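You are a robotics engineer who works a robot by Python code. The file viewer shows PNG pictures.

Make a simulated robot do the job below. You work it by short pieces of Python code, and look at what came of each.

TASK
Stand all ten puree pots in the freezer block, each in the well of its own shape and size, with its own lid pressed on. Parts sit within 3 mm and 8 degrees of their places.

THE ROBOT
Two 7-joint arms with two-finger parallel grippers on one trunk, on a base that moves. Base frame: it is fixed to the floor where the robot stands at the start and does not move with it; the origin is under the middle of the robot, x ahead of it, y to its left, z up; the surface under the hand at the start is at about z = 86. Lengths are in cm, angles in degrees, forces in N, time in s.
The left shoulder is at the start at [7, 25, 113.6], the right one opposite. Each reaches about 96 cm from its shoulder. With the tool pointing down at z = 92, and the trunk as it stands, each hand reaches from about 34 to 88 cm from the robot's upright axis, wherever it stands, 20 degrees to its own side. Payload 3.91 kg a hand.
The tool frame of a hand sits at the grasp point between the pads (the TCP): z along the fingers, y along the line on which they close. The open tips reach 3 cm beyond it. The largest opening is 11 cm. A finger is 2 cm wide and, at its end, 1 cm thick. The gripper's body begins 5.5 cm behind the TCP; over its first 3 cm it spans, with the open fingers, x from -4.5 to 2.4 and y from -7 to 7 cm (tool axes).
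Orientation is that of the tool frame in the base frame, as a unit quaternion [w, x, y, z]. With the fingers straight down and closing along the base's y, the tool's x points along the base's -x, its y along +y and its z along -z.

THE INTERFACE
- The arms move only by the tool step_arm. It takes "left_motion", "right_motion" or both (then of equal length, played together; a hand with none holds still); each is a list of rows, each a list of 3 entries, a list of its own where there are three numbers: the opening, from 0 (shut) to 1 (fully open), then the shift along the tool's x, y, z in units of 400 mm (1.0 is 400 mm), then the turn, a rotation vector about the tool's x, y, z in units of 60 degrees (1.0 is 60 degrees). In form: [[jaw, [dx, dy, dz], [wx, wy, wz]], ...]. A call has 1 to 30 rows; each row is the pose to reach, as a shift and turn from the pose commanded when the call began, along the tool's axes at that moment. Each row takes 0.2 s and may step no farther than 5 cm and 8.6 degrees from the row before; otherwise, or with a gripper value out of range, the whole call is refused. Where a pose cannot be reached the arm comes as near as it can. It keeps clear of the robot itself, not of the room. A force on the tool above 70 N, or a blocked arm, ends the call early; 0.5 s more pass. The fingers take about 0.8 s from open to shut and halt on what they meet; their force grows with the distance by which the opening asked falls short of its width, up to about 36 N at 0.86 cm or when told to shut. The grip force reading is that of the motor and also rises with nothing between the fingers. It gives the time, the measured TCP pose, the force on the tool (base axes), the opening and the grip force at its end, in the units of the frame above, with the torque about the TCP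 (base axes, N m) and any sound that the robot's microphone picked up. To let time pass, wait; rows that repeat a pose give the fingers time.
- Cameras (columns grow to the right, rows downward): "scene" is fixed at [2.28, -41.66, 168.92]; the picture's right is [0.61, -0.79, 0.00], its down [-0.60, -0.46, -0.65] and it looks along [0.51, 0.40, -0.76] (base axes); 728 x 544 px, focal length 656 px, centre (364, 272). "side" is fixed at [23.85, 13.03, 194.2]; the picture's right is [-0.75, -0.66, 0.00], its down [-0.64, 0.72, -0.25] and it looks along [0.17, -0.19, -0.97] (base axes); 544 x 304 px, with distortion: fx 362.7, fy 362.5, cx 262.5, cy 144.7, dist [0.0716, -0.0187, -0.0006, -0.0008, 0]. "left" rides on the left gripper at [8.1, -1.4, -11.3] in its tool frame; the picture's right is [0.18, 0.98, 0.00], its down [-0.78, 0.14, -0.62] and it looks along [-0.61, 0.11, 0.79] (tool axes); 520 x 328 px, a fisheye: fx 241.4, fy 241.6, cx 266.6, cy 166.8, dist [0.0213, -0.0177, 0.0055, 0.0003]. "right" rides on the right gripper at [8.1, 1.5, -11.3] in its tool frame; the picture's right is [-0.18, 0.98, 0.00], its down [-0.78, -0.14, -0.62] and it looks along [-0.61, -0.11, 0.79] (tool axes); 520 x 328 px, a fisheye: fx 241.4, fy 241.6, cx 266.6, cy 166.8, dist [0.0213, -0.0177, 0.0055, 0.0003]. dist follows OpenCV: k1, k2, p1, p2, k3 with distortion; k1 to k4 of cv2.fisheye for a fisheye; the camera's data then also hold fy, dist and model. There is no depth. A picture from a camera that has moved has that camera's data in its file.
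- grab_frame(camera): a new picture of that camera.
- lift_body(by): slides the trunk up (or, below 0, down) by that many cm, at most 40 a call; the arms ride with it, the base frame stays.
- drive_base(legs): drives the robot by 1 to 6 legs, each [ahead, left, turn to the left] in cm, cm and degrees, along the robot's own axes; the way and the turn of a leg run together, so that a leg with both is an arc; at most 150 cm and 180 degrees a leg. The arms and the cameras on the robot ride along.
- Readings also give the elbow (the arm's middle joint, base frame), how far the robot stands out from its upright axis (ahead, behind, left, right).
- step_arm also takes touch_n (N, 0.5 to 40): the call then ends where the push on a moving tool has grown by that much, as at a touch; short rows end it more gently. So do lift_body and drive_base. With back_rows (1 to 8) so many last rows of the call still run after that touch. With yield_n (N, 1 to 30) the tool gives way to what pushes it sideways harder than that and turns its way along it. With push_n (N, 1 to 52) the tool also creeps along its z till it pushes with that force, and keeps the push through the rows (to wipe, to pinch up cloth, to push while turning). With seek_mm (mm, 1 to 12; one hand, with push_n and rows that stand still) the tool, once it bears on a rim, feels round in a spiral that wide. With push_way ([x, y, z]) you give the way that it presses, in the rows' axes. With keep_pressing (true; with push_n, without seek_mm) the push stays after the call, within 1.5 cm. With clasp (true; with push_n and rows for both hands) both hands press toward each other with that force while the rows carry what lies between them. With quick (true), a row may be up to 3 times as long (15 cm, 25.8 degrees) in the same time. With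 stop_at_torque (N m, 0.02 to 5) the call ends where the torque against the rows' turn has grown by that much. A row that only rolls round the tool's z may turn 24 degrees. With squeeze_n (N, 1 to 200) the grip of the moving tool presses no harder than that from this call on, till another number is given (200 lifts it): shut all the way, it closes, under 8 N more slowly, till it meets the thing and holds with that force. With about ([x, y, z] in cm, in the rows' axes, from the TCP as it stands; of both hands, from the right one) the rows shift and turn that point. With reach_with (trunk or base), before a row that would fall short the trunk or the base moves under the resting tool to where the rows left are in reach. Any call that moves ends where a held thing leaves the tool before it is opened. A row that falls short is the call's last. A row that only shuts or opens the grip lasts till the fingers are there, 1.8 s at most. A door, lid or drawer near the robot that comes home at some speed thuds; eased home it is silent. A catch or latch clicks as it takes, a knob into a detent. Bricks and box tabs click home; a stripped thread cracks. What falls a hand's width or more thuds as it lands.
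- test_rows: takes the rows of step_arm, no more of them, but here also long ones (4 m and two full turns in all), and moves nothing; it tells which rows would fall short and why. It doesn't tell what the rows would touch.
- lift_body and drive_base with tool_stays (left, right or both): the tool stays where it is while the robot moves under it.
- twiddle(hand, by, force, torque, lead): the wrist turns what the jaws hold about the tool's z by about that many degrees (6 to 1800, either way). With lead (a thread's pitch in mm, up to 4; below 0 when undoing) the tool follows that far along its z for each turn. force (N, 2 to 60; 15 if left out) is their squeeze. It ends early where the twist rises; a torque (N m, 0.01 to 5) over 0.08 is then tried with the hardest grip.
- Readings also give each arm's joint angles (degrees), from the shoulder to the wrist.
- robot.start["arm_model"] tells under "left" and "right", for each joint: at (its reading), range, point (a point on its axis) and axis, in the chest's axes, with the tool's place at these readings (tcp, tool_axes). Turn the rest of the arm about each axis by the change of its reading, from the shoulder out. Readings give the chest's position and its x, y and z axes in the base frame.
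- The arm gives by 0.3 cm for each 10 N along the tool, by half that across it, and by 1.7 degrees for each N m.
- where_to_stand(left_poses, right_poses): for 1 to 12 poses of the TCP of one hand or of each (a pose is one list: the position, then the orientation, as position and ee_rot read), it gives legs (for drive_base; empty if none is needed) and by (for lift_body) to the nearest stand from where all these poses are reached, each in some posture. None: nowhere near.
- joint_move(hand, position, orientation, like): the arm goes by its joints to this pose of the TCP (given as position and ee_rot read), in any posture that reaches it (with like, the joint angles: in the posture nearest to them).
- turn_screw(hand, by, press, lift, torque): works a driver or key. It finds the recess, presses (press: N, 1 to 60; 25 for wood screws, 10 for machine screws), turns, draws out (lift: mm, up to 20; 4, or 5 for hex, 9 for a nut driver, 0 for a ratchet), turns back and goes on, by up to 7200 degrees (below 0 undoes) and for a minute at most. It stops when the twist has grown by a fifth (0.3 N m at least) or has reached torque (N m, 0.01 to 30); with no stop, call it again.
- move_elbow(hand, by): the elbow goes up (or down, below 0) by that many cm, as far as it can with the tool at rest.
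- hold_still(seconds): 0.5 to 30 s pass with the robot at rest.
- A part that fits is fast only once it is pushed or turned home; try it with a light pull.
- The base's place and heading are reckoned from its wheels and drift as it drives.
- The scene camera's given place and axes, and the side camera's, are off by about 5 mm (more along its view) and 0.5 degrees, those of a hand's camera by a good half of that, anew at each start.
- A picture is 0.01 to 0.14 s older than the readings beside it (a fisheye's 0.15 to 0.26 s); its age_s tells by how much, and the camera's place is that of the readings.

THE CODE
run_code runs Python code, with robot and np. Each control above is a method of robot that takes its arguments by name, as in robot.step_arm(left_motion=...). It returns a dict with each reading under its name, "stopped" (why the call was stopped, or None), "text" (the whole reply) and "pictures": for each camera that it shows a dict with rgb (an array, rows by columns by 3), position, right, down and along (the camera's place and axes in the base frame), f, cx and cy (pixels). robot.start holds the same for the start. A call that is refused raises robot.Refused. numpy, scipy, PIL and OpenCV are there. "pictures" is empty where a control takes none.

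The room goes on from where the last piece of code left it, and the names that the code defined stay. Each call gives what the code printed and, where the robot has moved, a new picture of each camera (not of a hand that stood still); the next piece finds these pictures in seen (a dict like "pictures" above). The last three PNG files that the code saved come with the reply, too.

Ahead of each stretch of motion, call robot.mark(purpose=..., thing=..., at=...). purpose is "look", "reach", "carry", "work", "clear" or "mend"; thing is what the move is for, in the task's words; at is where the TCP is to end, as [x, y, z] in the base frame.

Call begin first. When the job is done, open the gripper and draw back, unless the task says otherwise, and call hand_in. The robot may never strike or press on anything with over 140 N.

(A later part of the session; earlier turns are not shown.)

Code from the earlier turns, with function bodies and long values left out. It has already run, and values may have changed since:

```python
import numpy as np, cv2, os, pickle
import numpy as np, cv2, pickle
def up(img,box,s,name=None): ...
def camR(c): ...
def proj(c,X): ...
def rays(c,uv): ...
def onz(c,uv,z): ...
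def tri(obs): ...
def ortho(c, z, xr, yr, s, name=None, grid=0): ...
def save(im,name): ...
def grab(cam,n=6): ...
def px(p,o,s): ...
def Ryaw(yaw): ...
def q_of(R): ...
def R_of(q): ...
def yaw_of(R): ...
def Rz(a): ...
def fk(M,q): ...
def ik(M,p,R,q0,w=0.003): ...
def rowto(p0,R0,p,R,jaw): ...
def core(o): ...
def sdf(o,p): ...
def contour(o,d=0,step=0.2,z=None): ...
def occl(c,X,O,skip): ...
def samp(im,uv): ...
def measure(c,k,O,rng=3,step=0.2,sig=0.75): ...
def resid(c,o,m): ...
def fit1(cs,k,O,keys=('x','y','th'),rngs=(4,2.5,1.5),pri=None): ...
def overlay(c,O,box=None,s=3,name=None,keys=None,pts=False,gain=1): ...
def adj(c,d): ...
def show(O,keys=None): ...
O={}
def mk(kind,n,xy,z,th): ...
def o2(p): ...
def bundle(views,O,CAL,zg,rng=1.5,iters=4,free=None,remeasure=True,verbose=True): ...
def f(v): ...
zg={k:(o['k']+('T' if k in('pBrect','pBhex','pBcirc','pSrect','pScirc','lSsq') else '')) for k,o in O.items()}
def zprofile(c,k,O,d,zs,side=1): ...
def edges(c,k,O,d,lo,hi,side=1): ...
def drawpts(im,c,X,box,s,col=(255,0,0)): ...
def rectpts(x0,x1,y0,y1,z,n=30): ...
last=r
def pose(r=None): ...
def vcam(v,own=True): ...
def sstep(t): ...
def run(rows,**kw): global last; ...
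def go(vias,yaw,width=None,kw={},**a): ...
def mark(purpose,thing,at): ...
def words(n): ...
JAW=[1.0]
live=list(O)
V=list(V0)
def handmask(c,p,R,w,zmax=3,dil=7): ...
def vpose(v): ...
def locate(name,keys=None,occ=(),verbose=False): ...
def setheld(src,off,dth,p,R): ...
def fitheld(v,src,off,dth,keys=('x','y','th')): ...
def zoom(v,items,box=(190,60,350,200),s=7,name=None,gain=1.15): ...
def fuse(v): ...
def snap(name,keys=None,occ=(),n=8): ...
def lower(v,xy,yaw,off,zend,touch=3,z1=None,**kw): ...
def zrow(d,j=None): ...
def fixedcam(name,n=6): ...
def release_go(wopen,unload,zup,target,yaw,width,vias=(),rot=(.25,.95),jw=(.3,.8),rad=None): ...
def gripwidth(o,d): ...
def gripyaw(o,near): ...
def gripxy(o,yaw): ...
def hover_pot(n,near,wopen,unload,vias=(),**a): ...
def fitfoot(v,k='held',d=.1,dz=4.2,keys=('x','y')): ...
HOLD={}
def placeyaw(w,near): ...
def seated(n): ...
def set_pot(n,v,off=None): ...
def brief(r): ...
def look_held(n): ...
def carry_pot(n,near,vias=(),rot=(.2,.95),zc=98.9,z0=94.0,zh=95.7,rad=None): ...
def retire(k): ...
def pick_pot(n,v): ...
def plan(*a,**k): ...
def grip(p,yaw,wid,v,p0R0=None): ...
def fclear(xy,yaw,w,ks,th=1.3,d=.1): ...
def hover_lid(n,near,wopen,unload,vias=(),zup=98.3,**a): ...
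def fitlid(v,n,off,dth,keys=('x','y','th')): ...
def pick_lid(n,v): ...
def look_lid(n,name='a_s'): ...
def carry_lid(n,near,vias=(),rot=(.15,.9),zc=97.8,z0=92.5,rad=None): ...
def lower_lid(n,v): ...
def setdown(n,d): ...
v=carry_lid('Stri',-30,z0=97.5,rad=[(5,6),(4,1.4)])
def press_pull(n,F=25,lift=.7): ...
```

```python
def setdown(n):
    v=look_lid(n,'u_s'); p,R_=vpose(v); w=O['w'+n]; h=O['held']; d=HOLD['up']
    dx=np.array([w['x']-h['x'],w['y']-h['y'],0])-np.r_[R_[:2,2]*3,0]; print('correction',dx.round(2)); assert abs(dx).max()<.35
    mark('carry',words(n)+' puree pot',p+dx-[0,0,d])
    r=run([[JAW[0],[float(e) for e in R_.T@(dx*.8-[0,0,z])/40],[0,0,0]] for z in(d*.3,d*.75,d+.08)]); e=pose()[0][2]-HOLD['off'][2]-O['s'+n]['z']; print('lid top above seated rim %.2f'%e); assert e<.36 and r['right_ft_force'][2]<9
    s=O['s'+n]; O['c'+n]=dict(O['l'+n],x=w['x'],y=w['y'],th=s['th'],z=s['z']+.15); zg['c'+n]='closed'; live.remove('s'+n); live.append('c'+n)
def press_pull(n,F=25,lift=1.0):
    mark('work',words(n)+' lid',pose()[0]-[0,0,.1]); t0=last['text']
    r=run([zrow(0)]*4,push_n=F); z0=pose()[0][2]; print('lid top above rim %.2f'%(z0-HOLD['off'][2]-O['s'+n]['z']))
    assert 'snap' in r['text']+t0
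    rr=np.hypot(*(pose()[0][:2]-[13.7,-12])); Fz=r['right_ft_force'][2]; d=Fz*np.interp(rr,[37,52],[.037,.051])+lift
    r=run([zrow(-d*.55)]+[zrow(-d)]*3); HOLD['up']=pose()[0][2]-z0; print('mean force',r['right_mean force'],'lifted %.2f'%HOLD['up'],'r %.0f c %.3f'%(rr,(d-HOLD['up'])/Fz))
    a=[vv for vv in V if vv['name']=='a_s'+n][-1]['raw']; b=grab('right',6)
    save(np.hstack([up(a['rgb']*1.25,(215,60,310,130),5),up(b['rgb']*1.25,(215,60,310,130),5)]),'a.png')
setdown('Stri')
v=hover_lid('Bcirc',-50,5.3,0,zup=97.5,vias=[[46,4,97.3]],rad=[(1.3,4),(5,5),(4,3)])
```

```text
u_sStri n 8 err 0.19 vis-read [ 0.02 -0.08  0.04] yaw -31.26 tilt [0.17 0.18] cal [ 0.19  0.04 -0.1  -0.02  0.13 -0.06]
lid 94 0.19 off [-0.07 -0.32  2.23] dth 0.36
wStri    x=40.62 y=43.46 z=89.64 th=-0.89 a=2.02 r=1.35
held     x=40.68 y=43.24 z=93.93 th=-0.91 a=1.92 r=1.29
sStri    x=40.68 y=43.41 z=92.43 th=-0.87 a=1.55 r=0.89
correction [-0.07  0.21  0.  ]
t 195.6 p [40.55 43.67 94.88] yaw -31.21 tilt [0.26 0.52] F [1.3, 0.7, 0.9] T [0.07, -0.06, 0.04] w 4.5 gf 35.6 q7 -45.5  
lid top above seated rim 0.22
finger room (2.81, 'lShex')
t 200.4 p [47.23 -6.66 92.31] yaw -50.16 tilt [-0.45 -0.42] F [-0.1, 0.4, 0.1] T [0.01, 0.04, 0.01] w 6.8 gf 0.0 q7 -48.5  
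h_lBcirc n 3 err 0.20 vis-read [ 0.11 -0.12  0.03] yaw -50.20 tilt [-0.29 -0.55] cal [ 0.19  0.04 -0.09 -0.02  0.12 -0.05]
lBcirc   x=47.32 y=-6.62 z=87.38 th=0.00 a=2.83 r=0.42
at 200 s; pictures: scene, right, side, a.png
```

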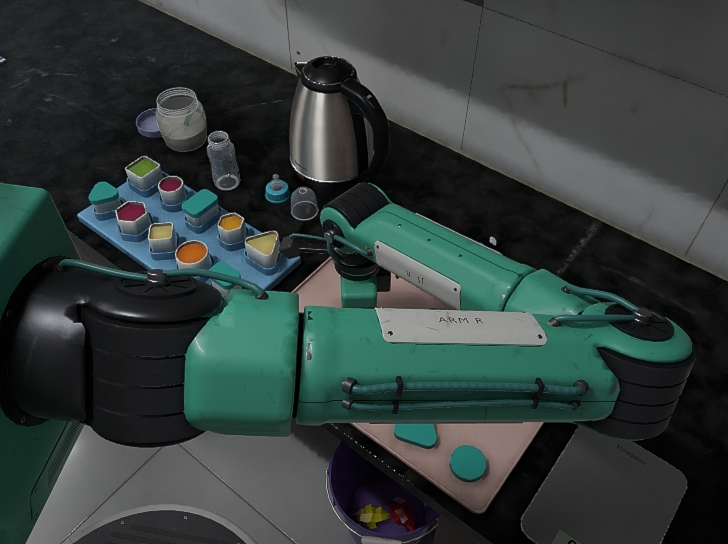

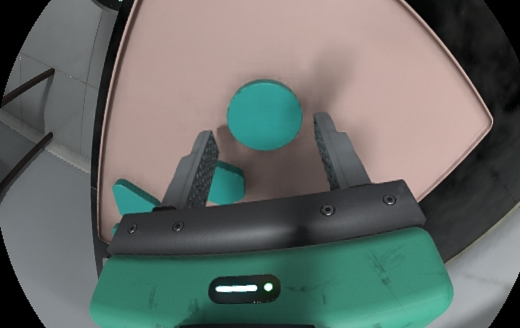

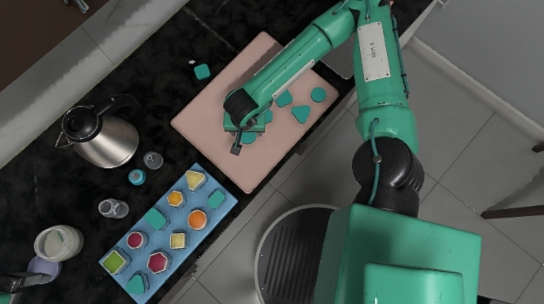

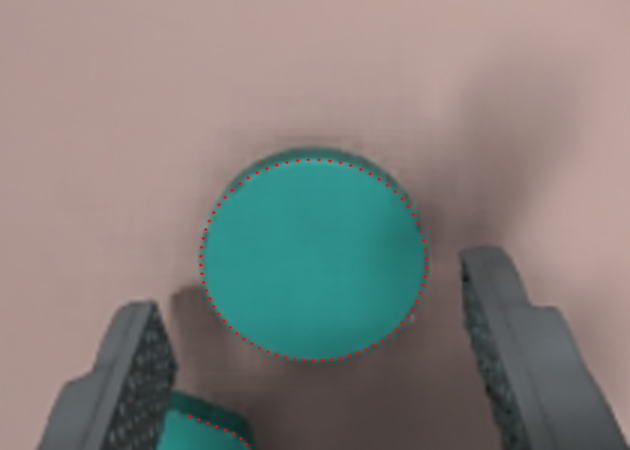

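```python
def do_lid(n,v,near,**a):
    pick_lid(n,v); v=carry_lid(n,near,**a); os.replace('a.png','b.png')
    h,s=O['held'],O['s'+n]; assert np.hypot(h['x']-s['x'],h['y']-s['y'])<.45 and abs(HOLD['rim']-HOLD['off']).max()<.15 and v['err']<.3 and len(v['ms'])>=4
    lower_lid(n,v); press_pull(n)
do_lid('Bcirc',v,-50,vias=[[45,3.5,97.7]],z0=93.5)
```

```text
t 202.5 p [47.14 -6.6  89.7 ] yaw -50.16 tilt [0.15 0.06] F [0.5, 0.8, 1.0] T [-0.01, 0.04, 0.01] w 5.6 gf 35.5 q7 -48.1  
expected width 5.66
g_lBcirc n 0 err 0.00 vis-read [0. 0. 0.] yaw -50.22 tilt [0.13 0.11] cal [ 0.19  0.04 -0.09 -0.02  0.12 -0.05]
move error [-0.11  0.08  0.03] off by map [-0.13  0.05  2.28]
lid 119 0.18 off [-0.18  0.04  2.28] dth 0.00
t 206.2 p [40.26 21.27 96.11] yaw -50.05 tilt [-0.1  -0.21] F [0.1, 0.8, -0.5] T [0.02, -0.02, 0.01] w 5.6 gf 35.9 q7 -19.0  
a_sBcirc n 8 err 0.17 vis-read [0.03 0.09 0.05] yaw -49.99 tilt [-0.09 -0.12] cal [ 0.19  0.04 -0.1  -0.02  0.13 -0.05]
lid 114 0.2 off [-0.18  0.02  2.28] dth 0.00
wBcirc   x=40.30 y=21.31 z=89.63 th=-0.70 a=2.93 r=0.42
held     x=40.39 y=21.33 z=93.95 th=0.24 a=2.83 r=0.42
sBcirc   x=40.36 y=21.25 z=92.42 th=-0.70 a=2.46 r=0.00
t 207.7 p [40.19 21.38 95.  ] yaw -50.05 tilt [-0.2  -0.16] F [-0.1, 1.3, 0.3] T [-0.01, 0.03, 0.0] w 5.6 gf 35.7 q7 -19.4 stopped in row 5 (right hand): the force on the tool changed by as much as was asked; the  
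lid top above rim 0.29
t 208.9 p [40.23 21.43 94.86] yaw -49.80 tilt [0.26 0.01] F [-0.1, 0.3, 23.7] T [-0.03, -0.03, 0.05] w 5.61 gf 36.1 q7 -19.8  ['heard: snap']
lid top above rim 0.15
t 209.9 p [40.19 21.35 95.73] yaw -49.95 tilt [-0.21  0.1 ] F [-0.8, 1.1, -1.0] T [0.06, 0.06, 0.0] w 5.61 gf 35.8 q7 -19.2  
mean force [-0.48, 1.81, -0.63] lifted 0.87 r 43 c 0.048
at 210 s; pictures: scene, right, side, b.png, a.png
```

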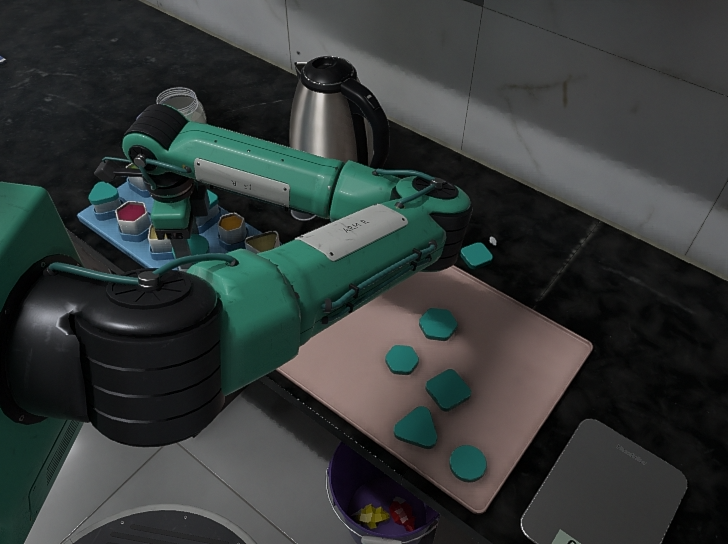

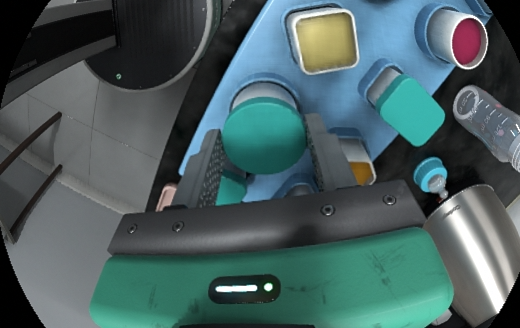

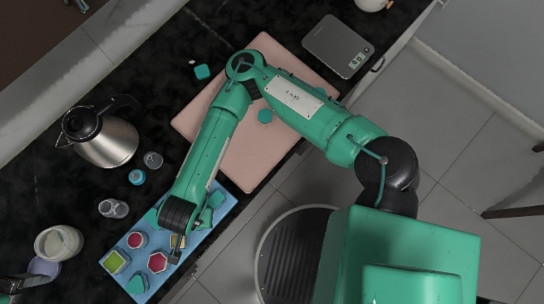

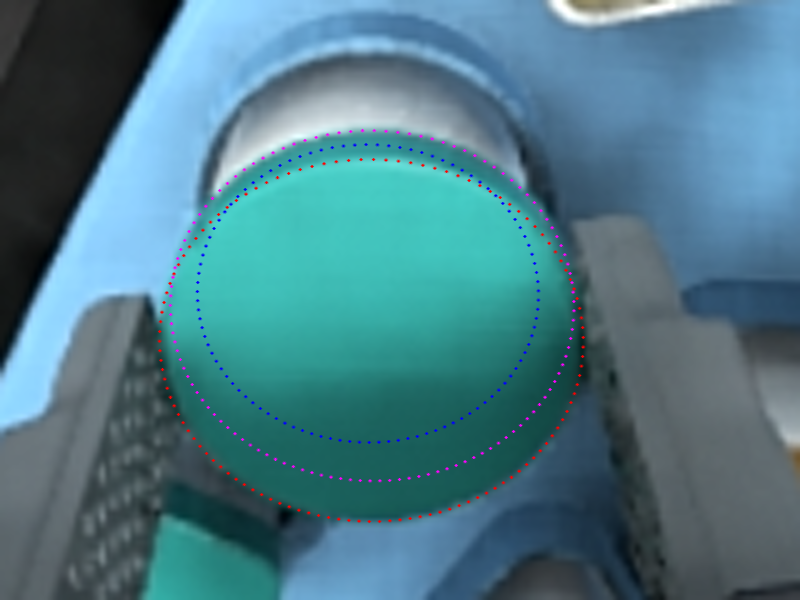

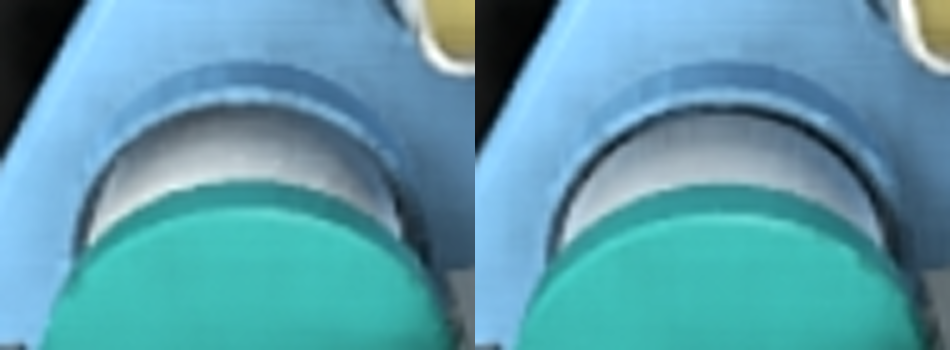

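```python
setdown('Bcirc')
v=hover_lid('Shex',-58,6.5,0,zup=97.5,vias=[[43.5,4,97.3]],rad=[(1.3,4),(5,5),(6,3)])
```

```text
u_sBcirc n 8 err 0.18 vis-read [ 0.01 -0.04  0.02] yaw -50.02 tilt [-0.12  0.02] cal [ 0.19  0.04 -0.1  -0.02  0.13 -0.05]
lid 115 0.33 off [-0.22  0.01  2.28] dth 0.00
wBcirc   x=40.30 y=21.31 z=89.63 th=-0.70 a=2.93 r=0.42
held     x=40.42 y=21.11 z=93.45 th=0.21 a=2.83 r=0.42
sBcirc   x=40.36 y=21.25 z=92.42 th=-0.70 a=2.46 r=0.00
correction [-0.11  0.2   0.  ]
t 210.8 p [40.16 21.38 94.9 ] yaw -50.05 tilt [ 0.16 -0.2 ] F [2.7, -1.0, -0.5] T [0.0, -0.16, 0.02] w 5.61 gf 36.1 q7 -19.1  
lid top above seated rim 0.19
finger room (2.49, 'lBhex')
t 215.0 p [ 47.16 -14.8   91.65] yaw -57.74 tilt [-0.35  0.32] F [0.8, 0.2, 0.2] T [-0.02, 0.01, 0.02] w 5.88 gf 0.1 q7 -51.8  
h_lShex n 5 err 0.20 vis-read [ 0.08 -0.05  0.01] yaw -57.78 tilt [-0.28  0.32] cal [ 0.2   0.05 -0.1  -0.01  0.13 -0.05]
lShex    x=47.18 y=-14.79 z=87.39 th=32.73 a=2.26 r=1.02
at 215 s; pictures: scene, right, side, a.png
```

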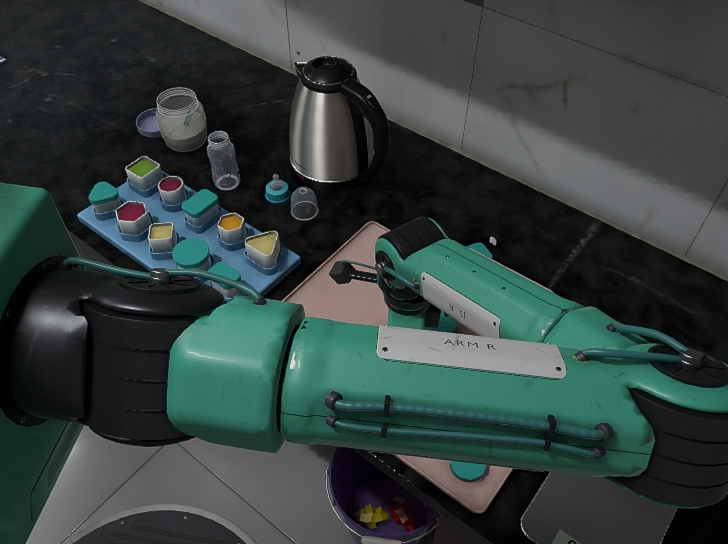

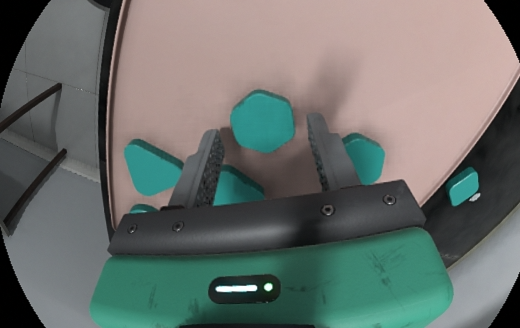

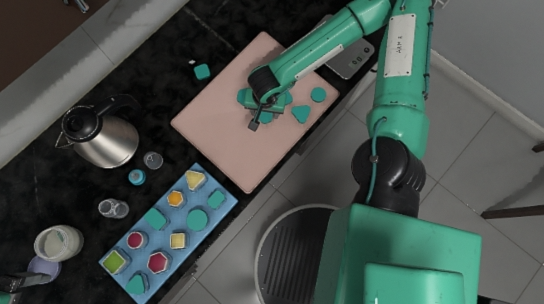

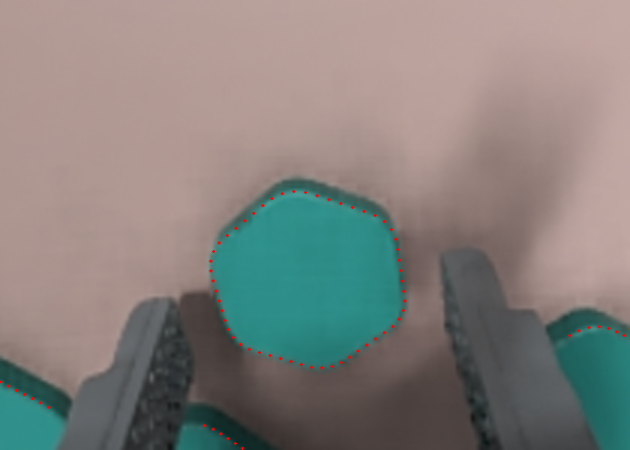

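```python
do_lid('Shex',v,-90,vias=[[48,2.5,97.7]],z0=92.8)
```

```text
t 216.9 p [ 47.21 -14.63  89.62] yaw -57.23 tilt [-0.06 -0.36] F [0.2, -0.8, 1.1] T [0.0, -0.02, -0.04] w 4.48 gf 35.8 q7 -50.8  
expected width 4.51
g_lShex n 3 err 0.19 vis-read [0.03 0.   0.02] yaw -57.25 tilt [-0.02 -0.41] cal [ 0.2   0.05 -0.11 -0.01  0.13 -0.04]
move error [-0.01  0.19  0.08] off by map [-0.15 -0.06  2.33]
lid 82 0.35 off [-0.18  0.03  2.33] dth -0.34
t 220.1 p [48.7  21.3  96.68] yaw -90.65 tilt [0.16 0.49] F [0.1, 0.5, -1.5] T [-0.01, -0.04, 0.02] w 4.48 gf 35.9 q7 8.5  
a_sShex n 6 err 0.18 vis-read [-0.   -0.01 -0.02] yaw -90.70 tilt [0.15 0.49] cal [ 0.2   0.05 -0.1  -0.01  0.13 -0.04]
lid 83 0.2 off [-0.16  0.07  2.33] dth 0.10
wShex    x=48.87 y=21.19 z=89.64 th=-0.89 a=2.36 r=1.09
held     x=48.77 y=21.20 z=94.39 th=-0.60 a=2.26 r=1.02
sShex    x=48.90 y=21.10 z=92.43 th=-1.14 a=1.90 r=0.62
t 221.7 p [48.91 21.27 95.11] yaw -91.30 tilt [-0.08 -0.24] F [-0.1, 0.5, 0.8] T [0.05, 0.0, -0.04] w 4.48 gf 35.5 q7 8.6 stopped in row 5 (right hand): the force on the tool changed by as much as was asked; the  
lid top above rim 0.35
t 222.7 p [48.86 21.28 94.82] yaw -91.46 tilt [0.   0.16] F [0.3, 0.3, 24.2] T [0.0, 0.08, -0.02] w 4.48 gf 36.3 q7 8.2  ['heard: snap']
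lid top above rim 0.06
t 223.5 p [48.82 21.24 95.86] yaw -91.46 tilt [-0.08  0.41] F [0.1, 5.3, -0.5] T [0.37, -0.03, 0.01] w 4.48 gf 35.6 q7 8.9  
mean force [0.49, 4.77, -1.28] lifted 1.04 r 48 c 0.046
at 224 s; pictures: scene, right, side, b.png, a.png
```

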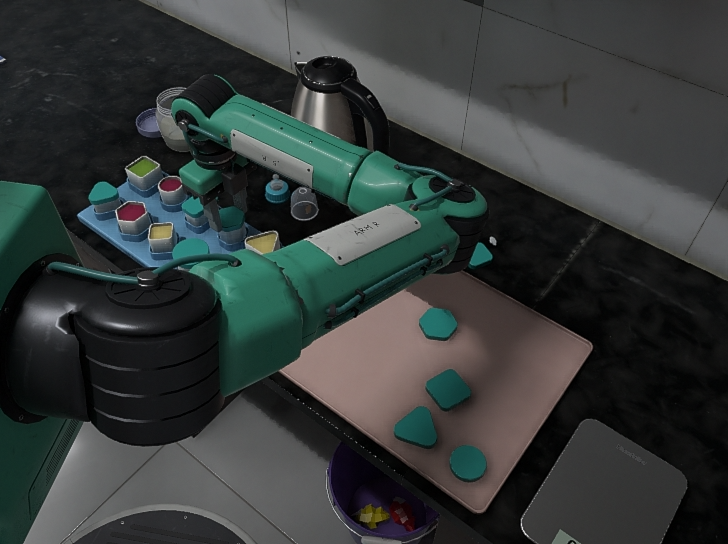

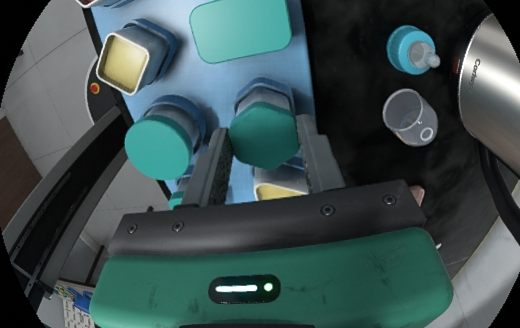

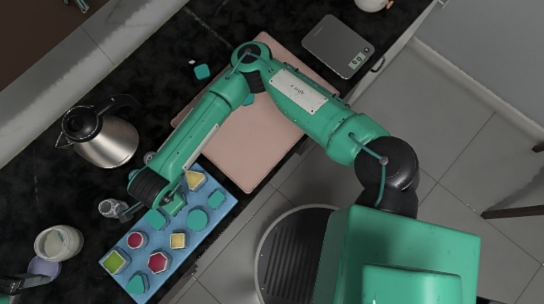

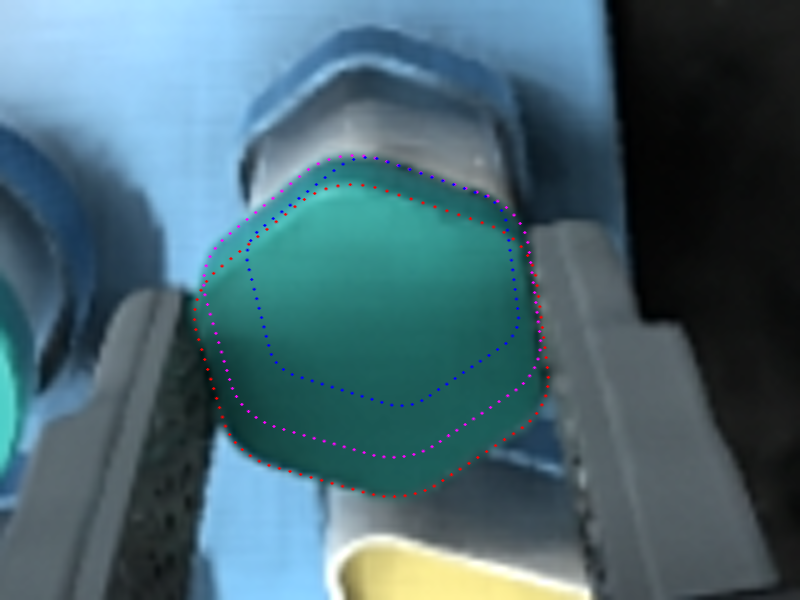

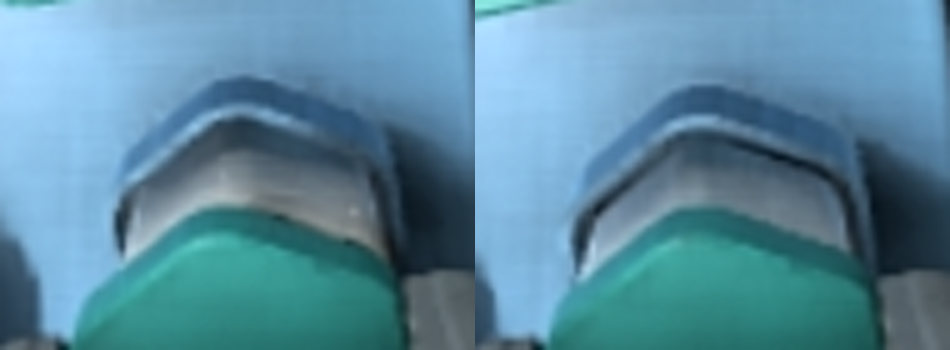

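```python
setdown('Shex')
v=hover_lid('Bhex',-60,5.3,0,zup=97.5,vias=[[52,3,97.3]],rad=[(1.3,4),(5,5),(6,3)])
```

```text
u_sShex n 6 err 0.22 vis-read [ 0.04 -0.03 -0.02] yaw -91.49 tilt [-0.02  0.39] cal [ 0.2   0.05 -0.11 -0.02  0.13 -0.04]
lid 81 0.18 off [-0.17  0.05  2.31] dth 0.11
wShex    x=48.87 y=21.19 z=89.65 th=-0.86 a=2.36 r=1.09
held     x=48.89 y=21.07 z=93.56 th=-1.38 a=2.26 r=1.02
sShex    x=48.89 y=21.10 z=92.45 th=-1.13 a=1.90 r=0.62
correction [-0.02  0.1   0.  ]
t 224.4 p [48.85 21.4  94.98] yaw -91.30 tilt [0.   0.16] F [0.9, 3.6, 1.0] T [0.24, 0.01, 0.03] w 4.48 gf 36.1 q7 8.5  
lid top above seated rim 0.21
finger room (3.95, 'lBsq')
t 228.7 p [ 55.9  -15.93  91.89] yaw -61.08 tilt [ 0.02 -0.41] F [0.0, -0.2, -1.2] T [-0.03, -0.02, -0.03] w 6.48 gf 0.0 q7 -59.1  
h_lBhex n 5 err 0.20 vis-read [-0.05  0.01  0.09] yaw -61.15 tilt [-0.03 -0.43] cal [ 0.2   0.06 -0.12 -0.01  0.13 -0.04]
lBhex    x=55.92 y=-15.52 z=87.40 th=29.10 a=2.69 r=1.08
at 229 s; pictures: scene, right, side, a.png
```

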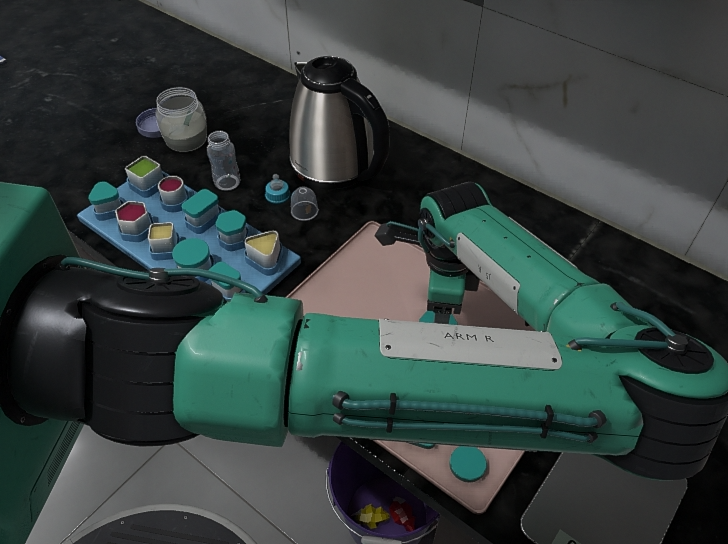

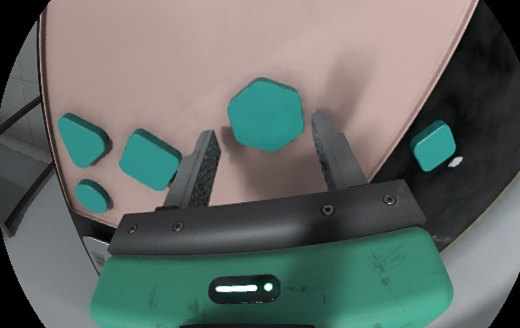

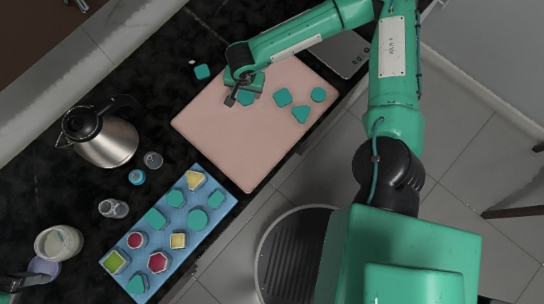

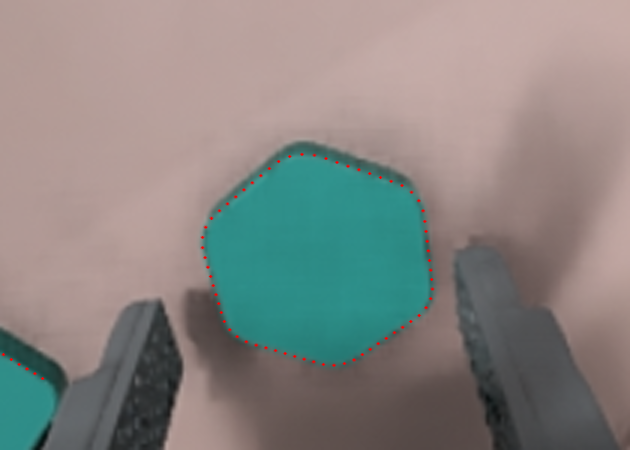

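```python
def press_pull(n,F=25,lift=1.0):
    mark('work',words(n)+' lid',pose()[0]-[0,0,.1]); t0=last['text']
    r=run([zrow(0)]*4,push_n=F); z0=pose()[0][2]; print('lid top above rim %.2f'%(z0-HOLD['off'][2]-O['s'+n]['z']))
    assert 'snap' in r['text']+t0
    e=pose()[0][:2]-[13.7,-12]; rr=np.hypot(*e); Fz=r['right_ft_force'][2]; d=Fz*np.interp(rr,[37,45,55],[.038,.047,.051])+lift
    t=pose()[1].T@np.r_[e/rr*.1,d]/40; row=lambda f:[JAW[0],[float(x) for x in t*f],[0,0,0]]
    r=run([row(.55)]+[row(1)]*3); HOLD['up']=pose()[0][2]-z0; print('mean force',r['right_mean force'],'lifted %.2f'%HOLD['up'],'r %.0f c %.3f'%(rr,(d-HOLD['up'])/Fz))
    a=[vv for vv in V if vv['name']=='a_s'+n][-1]['raw']; b=grab('right',6)
    save(np.hstack([up(a['rgb']*1.25,(215,60,310,130),5),up(b['rgb']*1.25,(215,60,310,130),5)]),'a.png')
do_lid('Bhex',v,-60,vias=[[50.5,2.5,97.7]],z0=92.8)
```

```text
t 230.7 p [ 55.97 -15.45  89.72] yaw -60.93 tilt [-0.06 -0.1 ] F [-0.2, 0.0, 0.0] T [-0.01, 0.02, -0.01] w 5.33 gf 35.4 q7 -58.6  
expected width 5.37
g_lBhex n 4 err 0.34 vis-read [-0.    0.    0.02] yaw -61.05 tilt [-0.01 -0.01] cal [ 0.2   0.06 -0.12 -0.01  0.13 -0.04]
move error [0.04 0.08 0.04] off by map [-0.05 -0.05  2.29]
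lid 112 0.19 off [-0.16  0.04  2.29] dth -0.11
t 235.4 p [40.43 35.91 96.3 ] yaw -60.57 tilt [0.02 0.26] F [-0.3, -0.4, 0.3] T [0.01, -0.01, 0.03] w 5.33 gf 36.3 q7 -11.8  
a_sBhex n 5 err 0.18 vis-read [-0.1  -0.03  0.04] yaw -60.61 tilt [-0.05  0.19] cal [ 0.19  0.06 -0.12 -0.01  0.13 -0.04]
lid 111 0.37 off [-0.15  0.06  2.29] dth -0.33
wBhex    x=40.52 y=36.07 z=89.66 th=29.29 a=2.79 r=1.10
held     x=40.51 y=35.83 z=94.05 th=29.07 a=2.69 r=1.08
sBhex    x=40.55 y=35.99 z=92.46 th=29.29 a=2.31 r=0.64
t 237.1 p [40.48 36.12 95.05] yaw -60.51 tilt [ 0.2  -0.12] F [-0.1, 0.8, 0.6] T [0.03, 0.02, 0.01] w 5.33 gf 35.8 q7 -12.1 stopped in row 6 (right hand): the force on the tool changed by as much as was asked; the  
lid top above rim 0.30
t 238.1 p [40.43 36.11 94.87] yaw -60.67 tilt [0.27 0.24] F [1.0, -0.1, 24.0] T [0.0, 0.1, -0.02] w 5.33 gf 36.2 q7 -12.4  ['heard: snap']
lid top above rim 0.12
t 239.2 p [40.39 36.22 96.09] yaw -60.51 tilt [ 0.14 -0.21] F [0.6, -0.4, -1.0] T [-0.01, -0.01, 0.0] w 5.33 gf 35.3 q7 -11.8  
mean force [-0.15, 0.44, -0.85] lifted 1.22 r 55 c 0.042
at 239 s; pictures: scene, right, side, b.png, a.png
```

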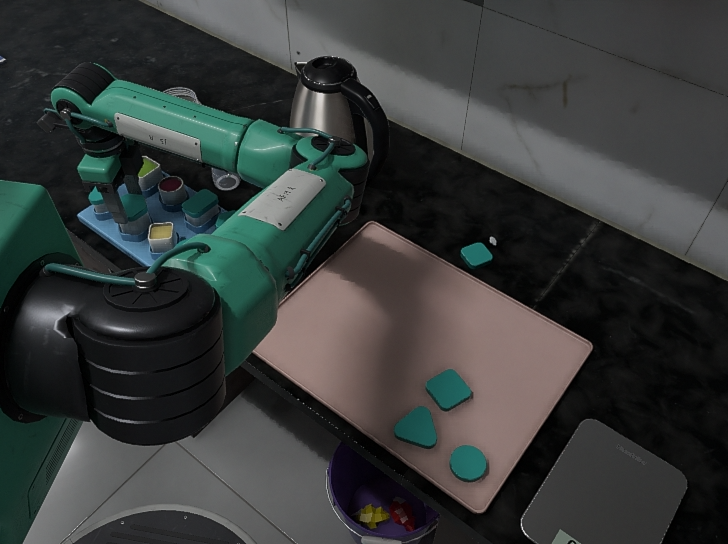

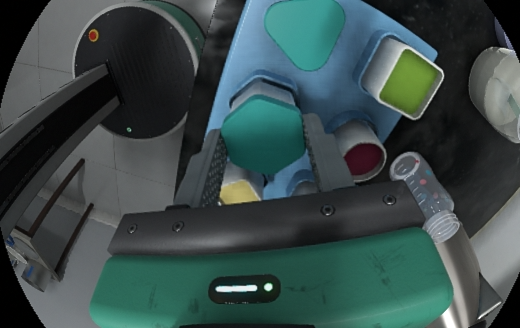

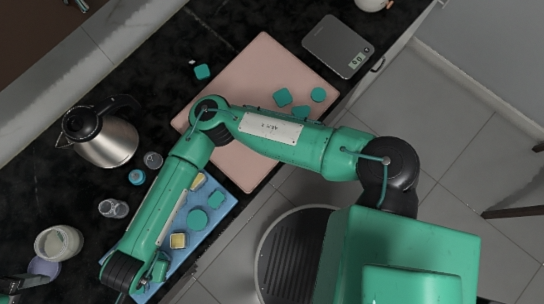

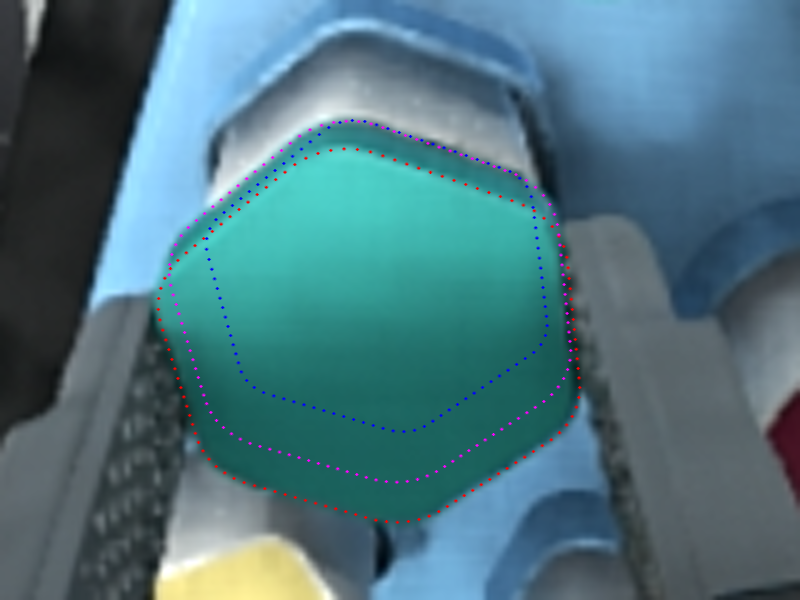

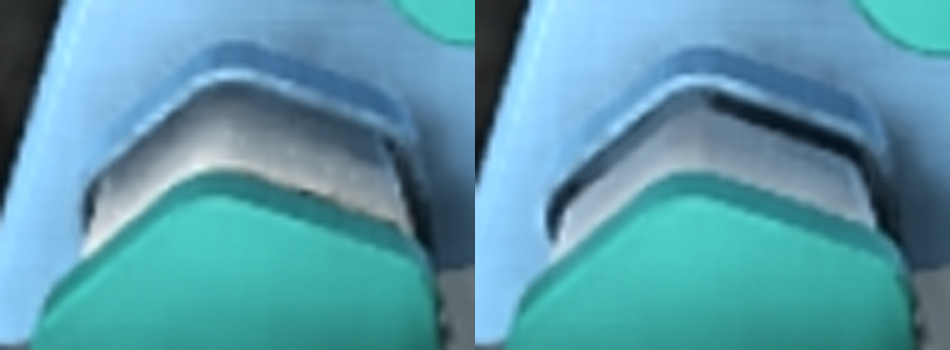

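```python
setdown('Bhex')
v=hover_lid('Bsq',-20,6.2,0,zup=97.5,vias=[[44,3,97.3]],rad=[(1.3,4),(5,5),(6,3)])
```

```text
u_sBhex n 5 err 0.17 vis-read [ 0.02 -0.15  0.  ] yaw -60.64 tilt [ 0.19 -0.34] cal [ 0.2   0.06 -0.12 -0.01  0.13 -0.03]
lid 110 0.37 off [-0.18  0.03  2.3 ] dth -0.24
wBhex    x=40.53 y=36.08 z=89.65 th=29.27 a=2.79 r=1.09
held     x=40.57 y=35.90 z=93.79 th=29.12 a=2.69 r=1.08
sBhex    x=40.55 y=36.00 z=92.45 th=29.31 a=2.32 r=0.64
correction [-0.06  0.2   0.  ]
t 240.2 p [40.49 36.32 94.89] yaw -60.67 tilt [ 0.1  -0.06] F [0.7, 0.8, 4.0] T [0.13, 0.02, -0.02] w 5.33 gf 36.1 q7 -12.1  
lid top above seated rim 0.14
finger room (3.76, 'lBtri')
t 246.3 p [ 47.01 -22.87  91.76] yaw -20.04 tilt [-0.23  0.04] F [0.3, -0.9, -0.5] T [0.0, -0.03, -0.01] w 6.54 gf 0.0 q7 -102.1  
h_lBsq n 3 err 0.32 vis-read [ 0.09 -0.01  0.03] yaw -20.22 tilt [-0.11  0.08] cal [ 0.2   0.06 -0.11 -0.01  0.12 -0.03]
lBsq     x=47.06 y=-22.98 z=87.39 th=-20.37 a=2.58 r=1.00
at 246 s; pictures: scene, right, side, a.png
```

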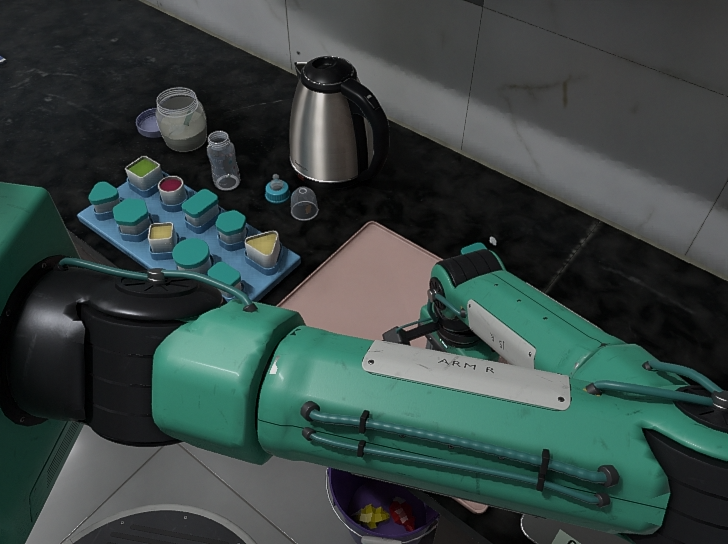

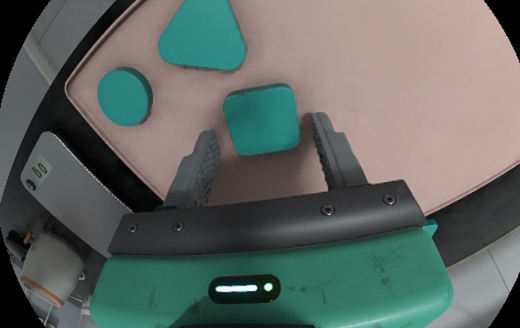

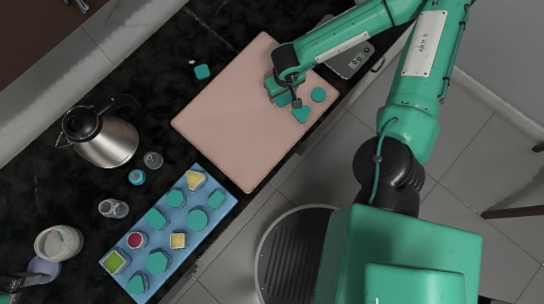

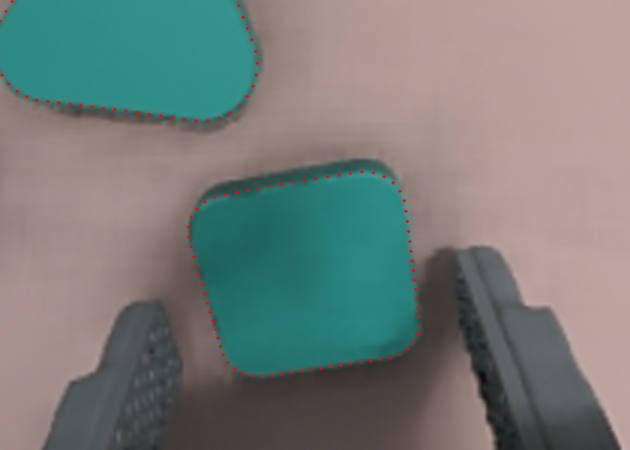

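```python
do_lid('Bsq',v,0,vias=[[48,2.5,97.7]],z0=92.5)
```

```text
t 248.3 p [ 46.99 -22.98  89.56] yaw -20.39 tilt [-0.08 -0.45] F [0.0, -0.5, -0.3] T [0.03, -0.02, 0.04] w 5.12 gf 35.9 q7 -99.9  
expected width 5.16
g_lBsq n 2 err 0.35 vis-read [-0.01  0.05 -0.03] yaw -20.46 tilt [-0.08 -0.38] cal [ 0.2   0.06 -0.11 -0.01  0.12 -0.03]
move error [-0.    0.05 -0.09] off by map [-0.02 -0.01  2.16]
lid 124 0.18 off [-0.06  0.02  2.16] dth 0.06
t 253.5 p [49.04 43.18 96.51] yaw -0.11 tilt [0.23 0.11] F [-0.8, -0.4, 0.2] T [-0.01, -0.01, 0.01] w 5.12 gf 36.2 q7 -87.5  
a_sBsq n 15 err 0.20 vis-read [-0.06  0.11  0.05] yaw -0.12 tilt [0.19 0.15] cal [ 0.2   0.08 -0.12 -0.    0.12 -0.03]
lid 121 0.19 off [-0.08  0.06  2.14] dth -0.07
wBsq     x=49.21 y=43.32 z=89.67 th=-0.85 a=2.69 r=1.07
held     x=49.12 y=43.39 z=94.45 th=-0.19 a=2.58 r=1.00
sBsq     x=49.20 y=43.26 z=92.47 th=-0.19 a=2.21 r=0.59
t 254.9 p [49.14 43.03 95.6 ] yaw -0.23 tilt [-0.11 -0.11] F [0.2, -0.4, 0.1] T [0.04, -0.01, 0.01] w 5.12 gf 36.1 q7 -88.0 stopped in row 4 (right hand): the force on the tool changed by as much as was asked; the  
lid top above rim 0.99
Traceback (most recent call last):
  File "code75", line 2, in <module>
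    do_lid('Bsq',v,0,vias=[[48,2.5,97.7]],z0=92.5)
    ~~~~~~^^^^^^^^^^^^^^^^^^^^^^^^^^^^^^^^^^^^^^^^
  File "code69", line 5, in do_lid
    lower_lid(n,v); press_pull(n)
    ~~~~~~~~~^^^^^
AssertionError
at 255 s; pictures: scene, right, side, b.png
```

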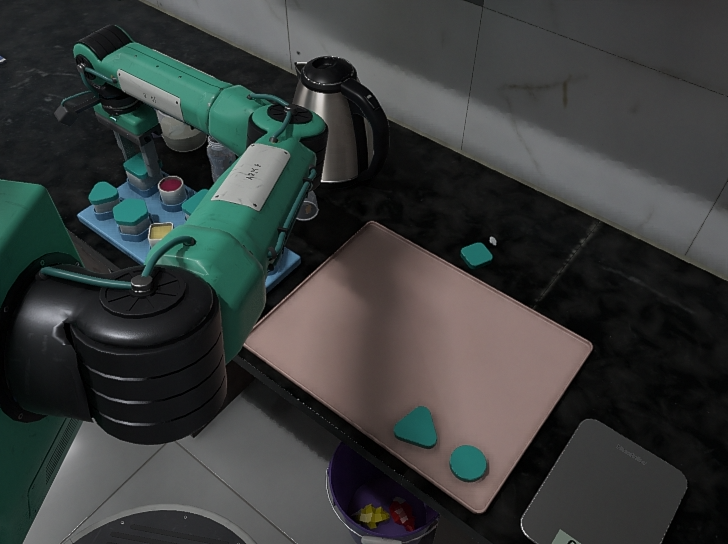

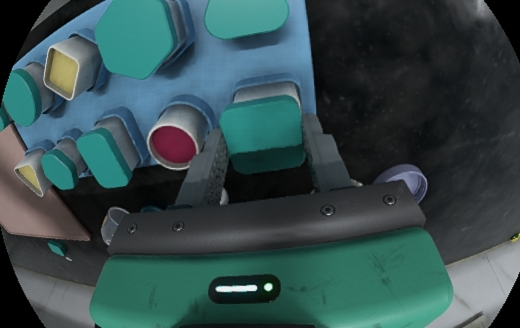

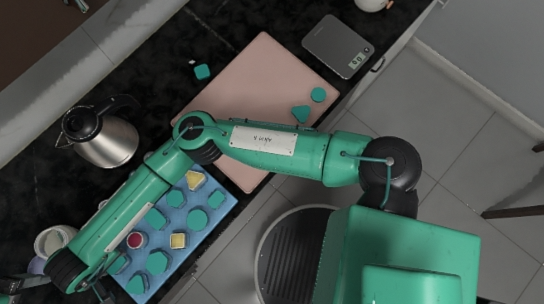

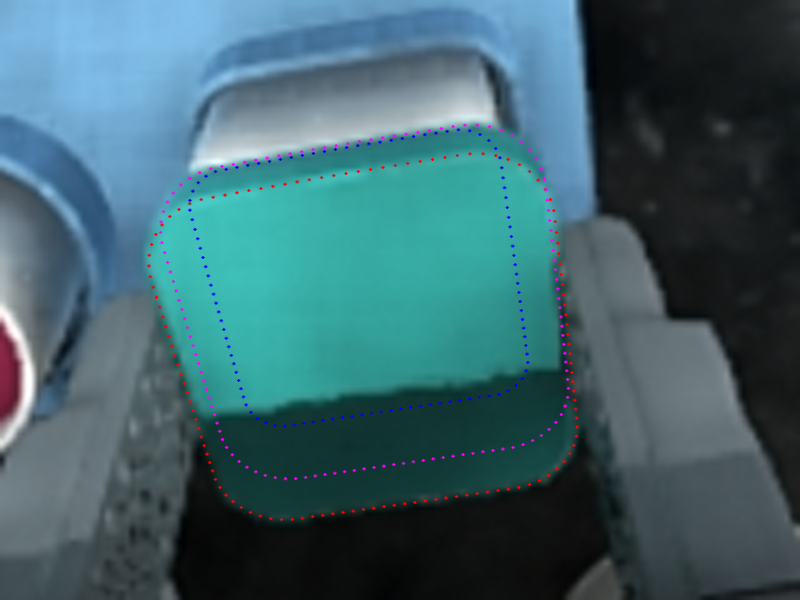

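```python
v=look_lid('Bsq','t_s'); print(vpose(v)[0])
```

```text
t_sBsq n 15 err 0.19 vis-read [ 0.06 -0.13 -0.01] yaw -0.15 tilt [-0.14 -0.16] cal [ 0.2   0.07 -0.12  0.01  0.12 -0.03]
lid 120 0.18 off [-0.07  0.04  2.15] dth 0.18
wBsq     x=49.21 y=43.33 z=89.66 th=-0.85 a=2.69 r=1.06
held     x=49.25 y=42.95 z=93.40 th=0.03 a=2.58 r=1.00
sBsq     x=49.19 y=43.27 z=92.46 th=-0.18 a=2.21 r=0.59
[49.18939383 42.91052618 95.55699811]
at 255 s; pictures: a.png
```

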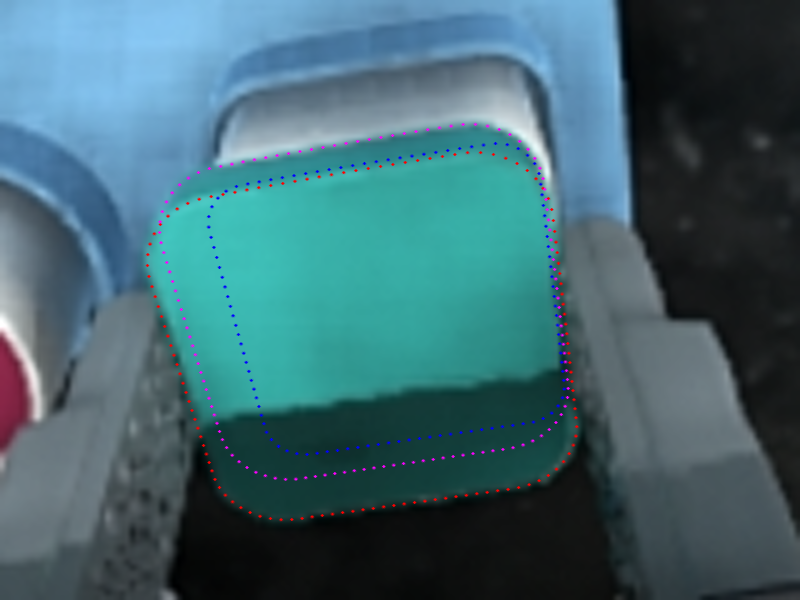

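```python
p,R_=vpose(v); mark('mend','large square lid',p+[-.05,.32,-.7])
wr=lambda d:[JAW[0],[float(e) for e in R_.T@np.array(d)/40],[0,0,0]]
run([wr([-.01,.08,.25]),wr([-.04,.3,.28]),wr([-.04,.3,.22])])
v=look_lid('Bsq','a_s')
```

```text
t 255.7 p [49.12 43.37 95.85] yaw -0.23 tilt [-0.11 -0.11] F [0.1, -0.3, 0.5] T [0.01, -0.01, 0.0] w 5.12 gf 36.2 q7 -88.2  
a_sBsq n 15 err 0.19 vis-read [-0.02 -0.17  0.  ] yaw -0.13 tilt [-0.2  -0.27] cal [ 0.19  0.07 -0.12  0.01  0.12 -0.03]
lid 120 0.19 off [-0.06  0.04  2.16] dth 0.24
wBsq     x=49.21 y=43.34 z=89.65 th=-0.85 a=2.69 r=1.06
held     x=49.19 y=43.31 z=93.64 th=0.11 a=2.58 r=1.00
sBsq     x=49.19 y=43.28 z=92.44 th=-0.18 a=2.21 r=0.59
at 256 s; pictures: scene, right, side, a.png
```

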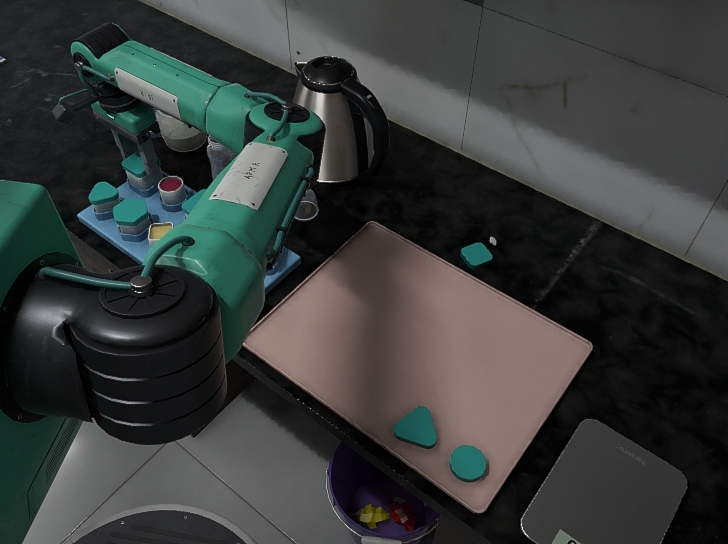

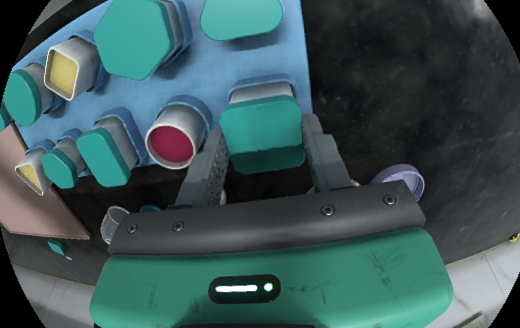

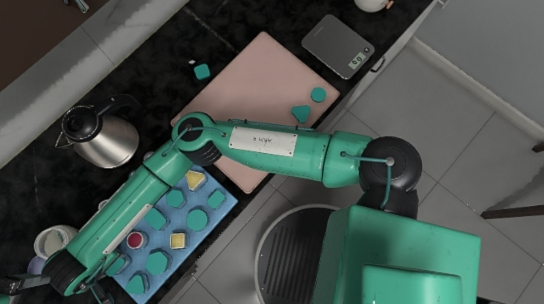

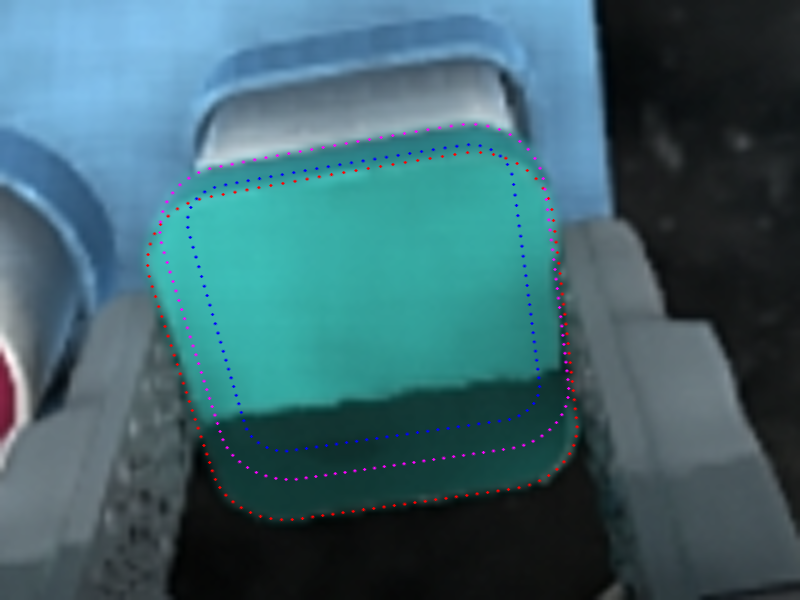

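```python
run([zrow(d) for d in (.3,.6,.8,1.0,1.2,1.4,1.6)],touch_n=4)
e=pose()[0][2]-HOLD['off'][2]-O['sBsq']['z']; print(e); assert e<.45
press_pull('Bsq',lift=.9)
```

```text
t 257.2 p [49.13 43.33 94.91] yaw -0.23 tilt [-0.11 -0.11] F [-0.2, 0.1, 0.0] T [-0.01, 0.0, 0.04] w 5.12 gf 36.3 q7 -88.5 stopped in row 5 (right hand): the force on the tool changed by as much as was asked; the  
0.3017034265706542
t 258.2 p [49.15 43.43 94.85] yaw -0.23 tilt [0. 0.] F [-0.4, -2.8, 24.5] T [-0.12, 0.04, -0.03] w 5.12 gf 36.0 q7 -88.9  ['heard: snap']
lid top above rim 0.24
t 259.3 p [49.2  43.39 95.69] yaw -0.23 tilt [-0.11 -0.11] F [-0.1, -0.5, -1.5] T [-0.01, 0.02, 0.0] w 5.12 gf 35.7 q7 -88.2  
mean force [0.15, -0.03, -0.98] lifted 0.84 r 66 c 0.053
at 259 s; pictures: scene, side, a.png
```

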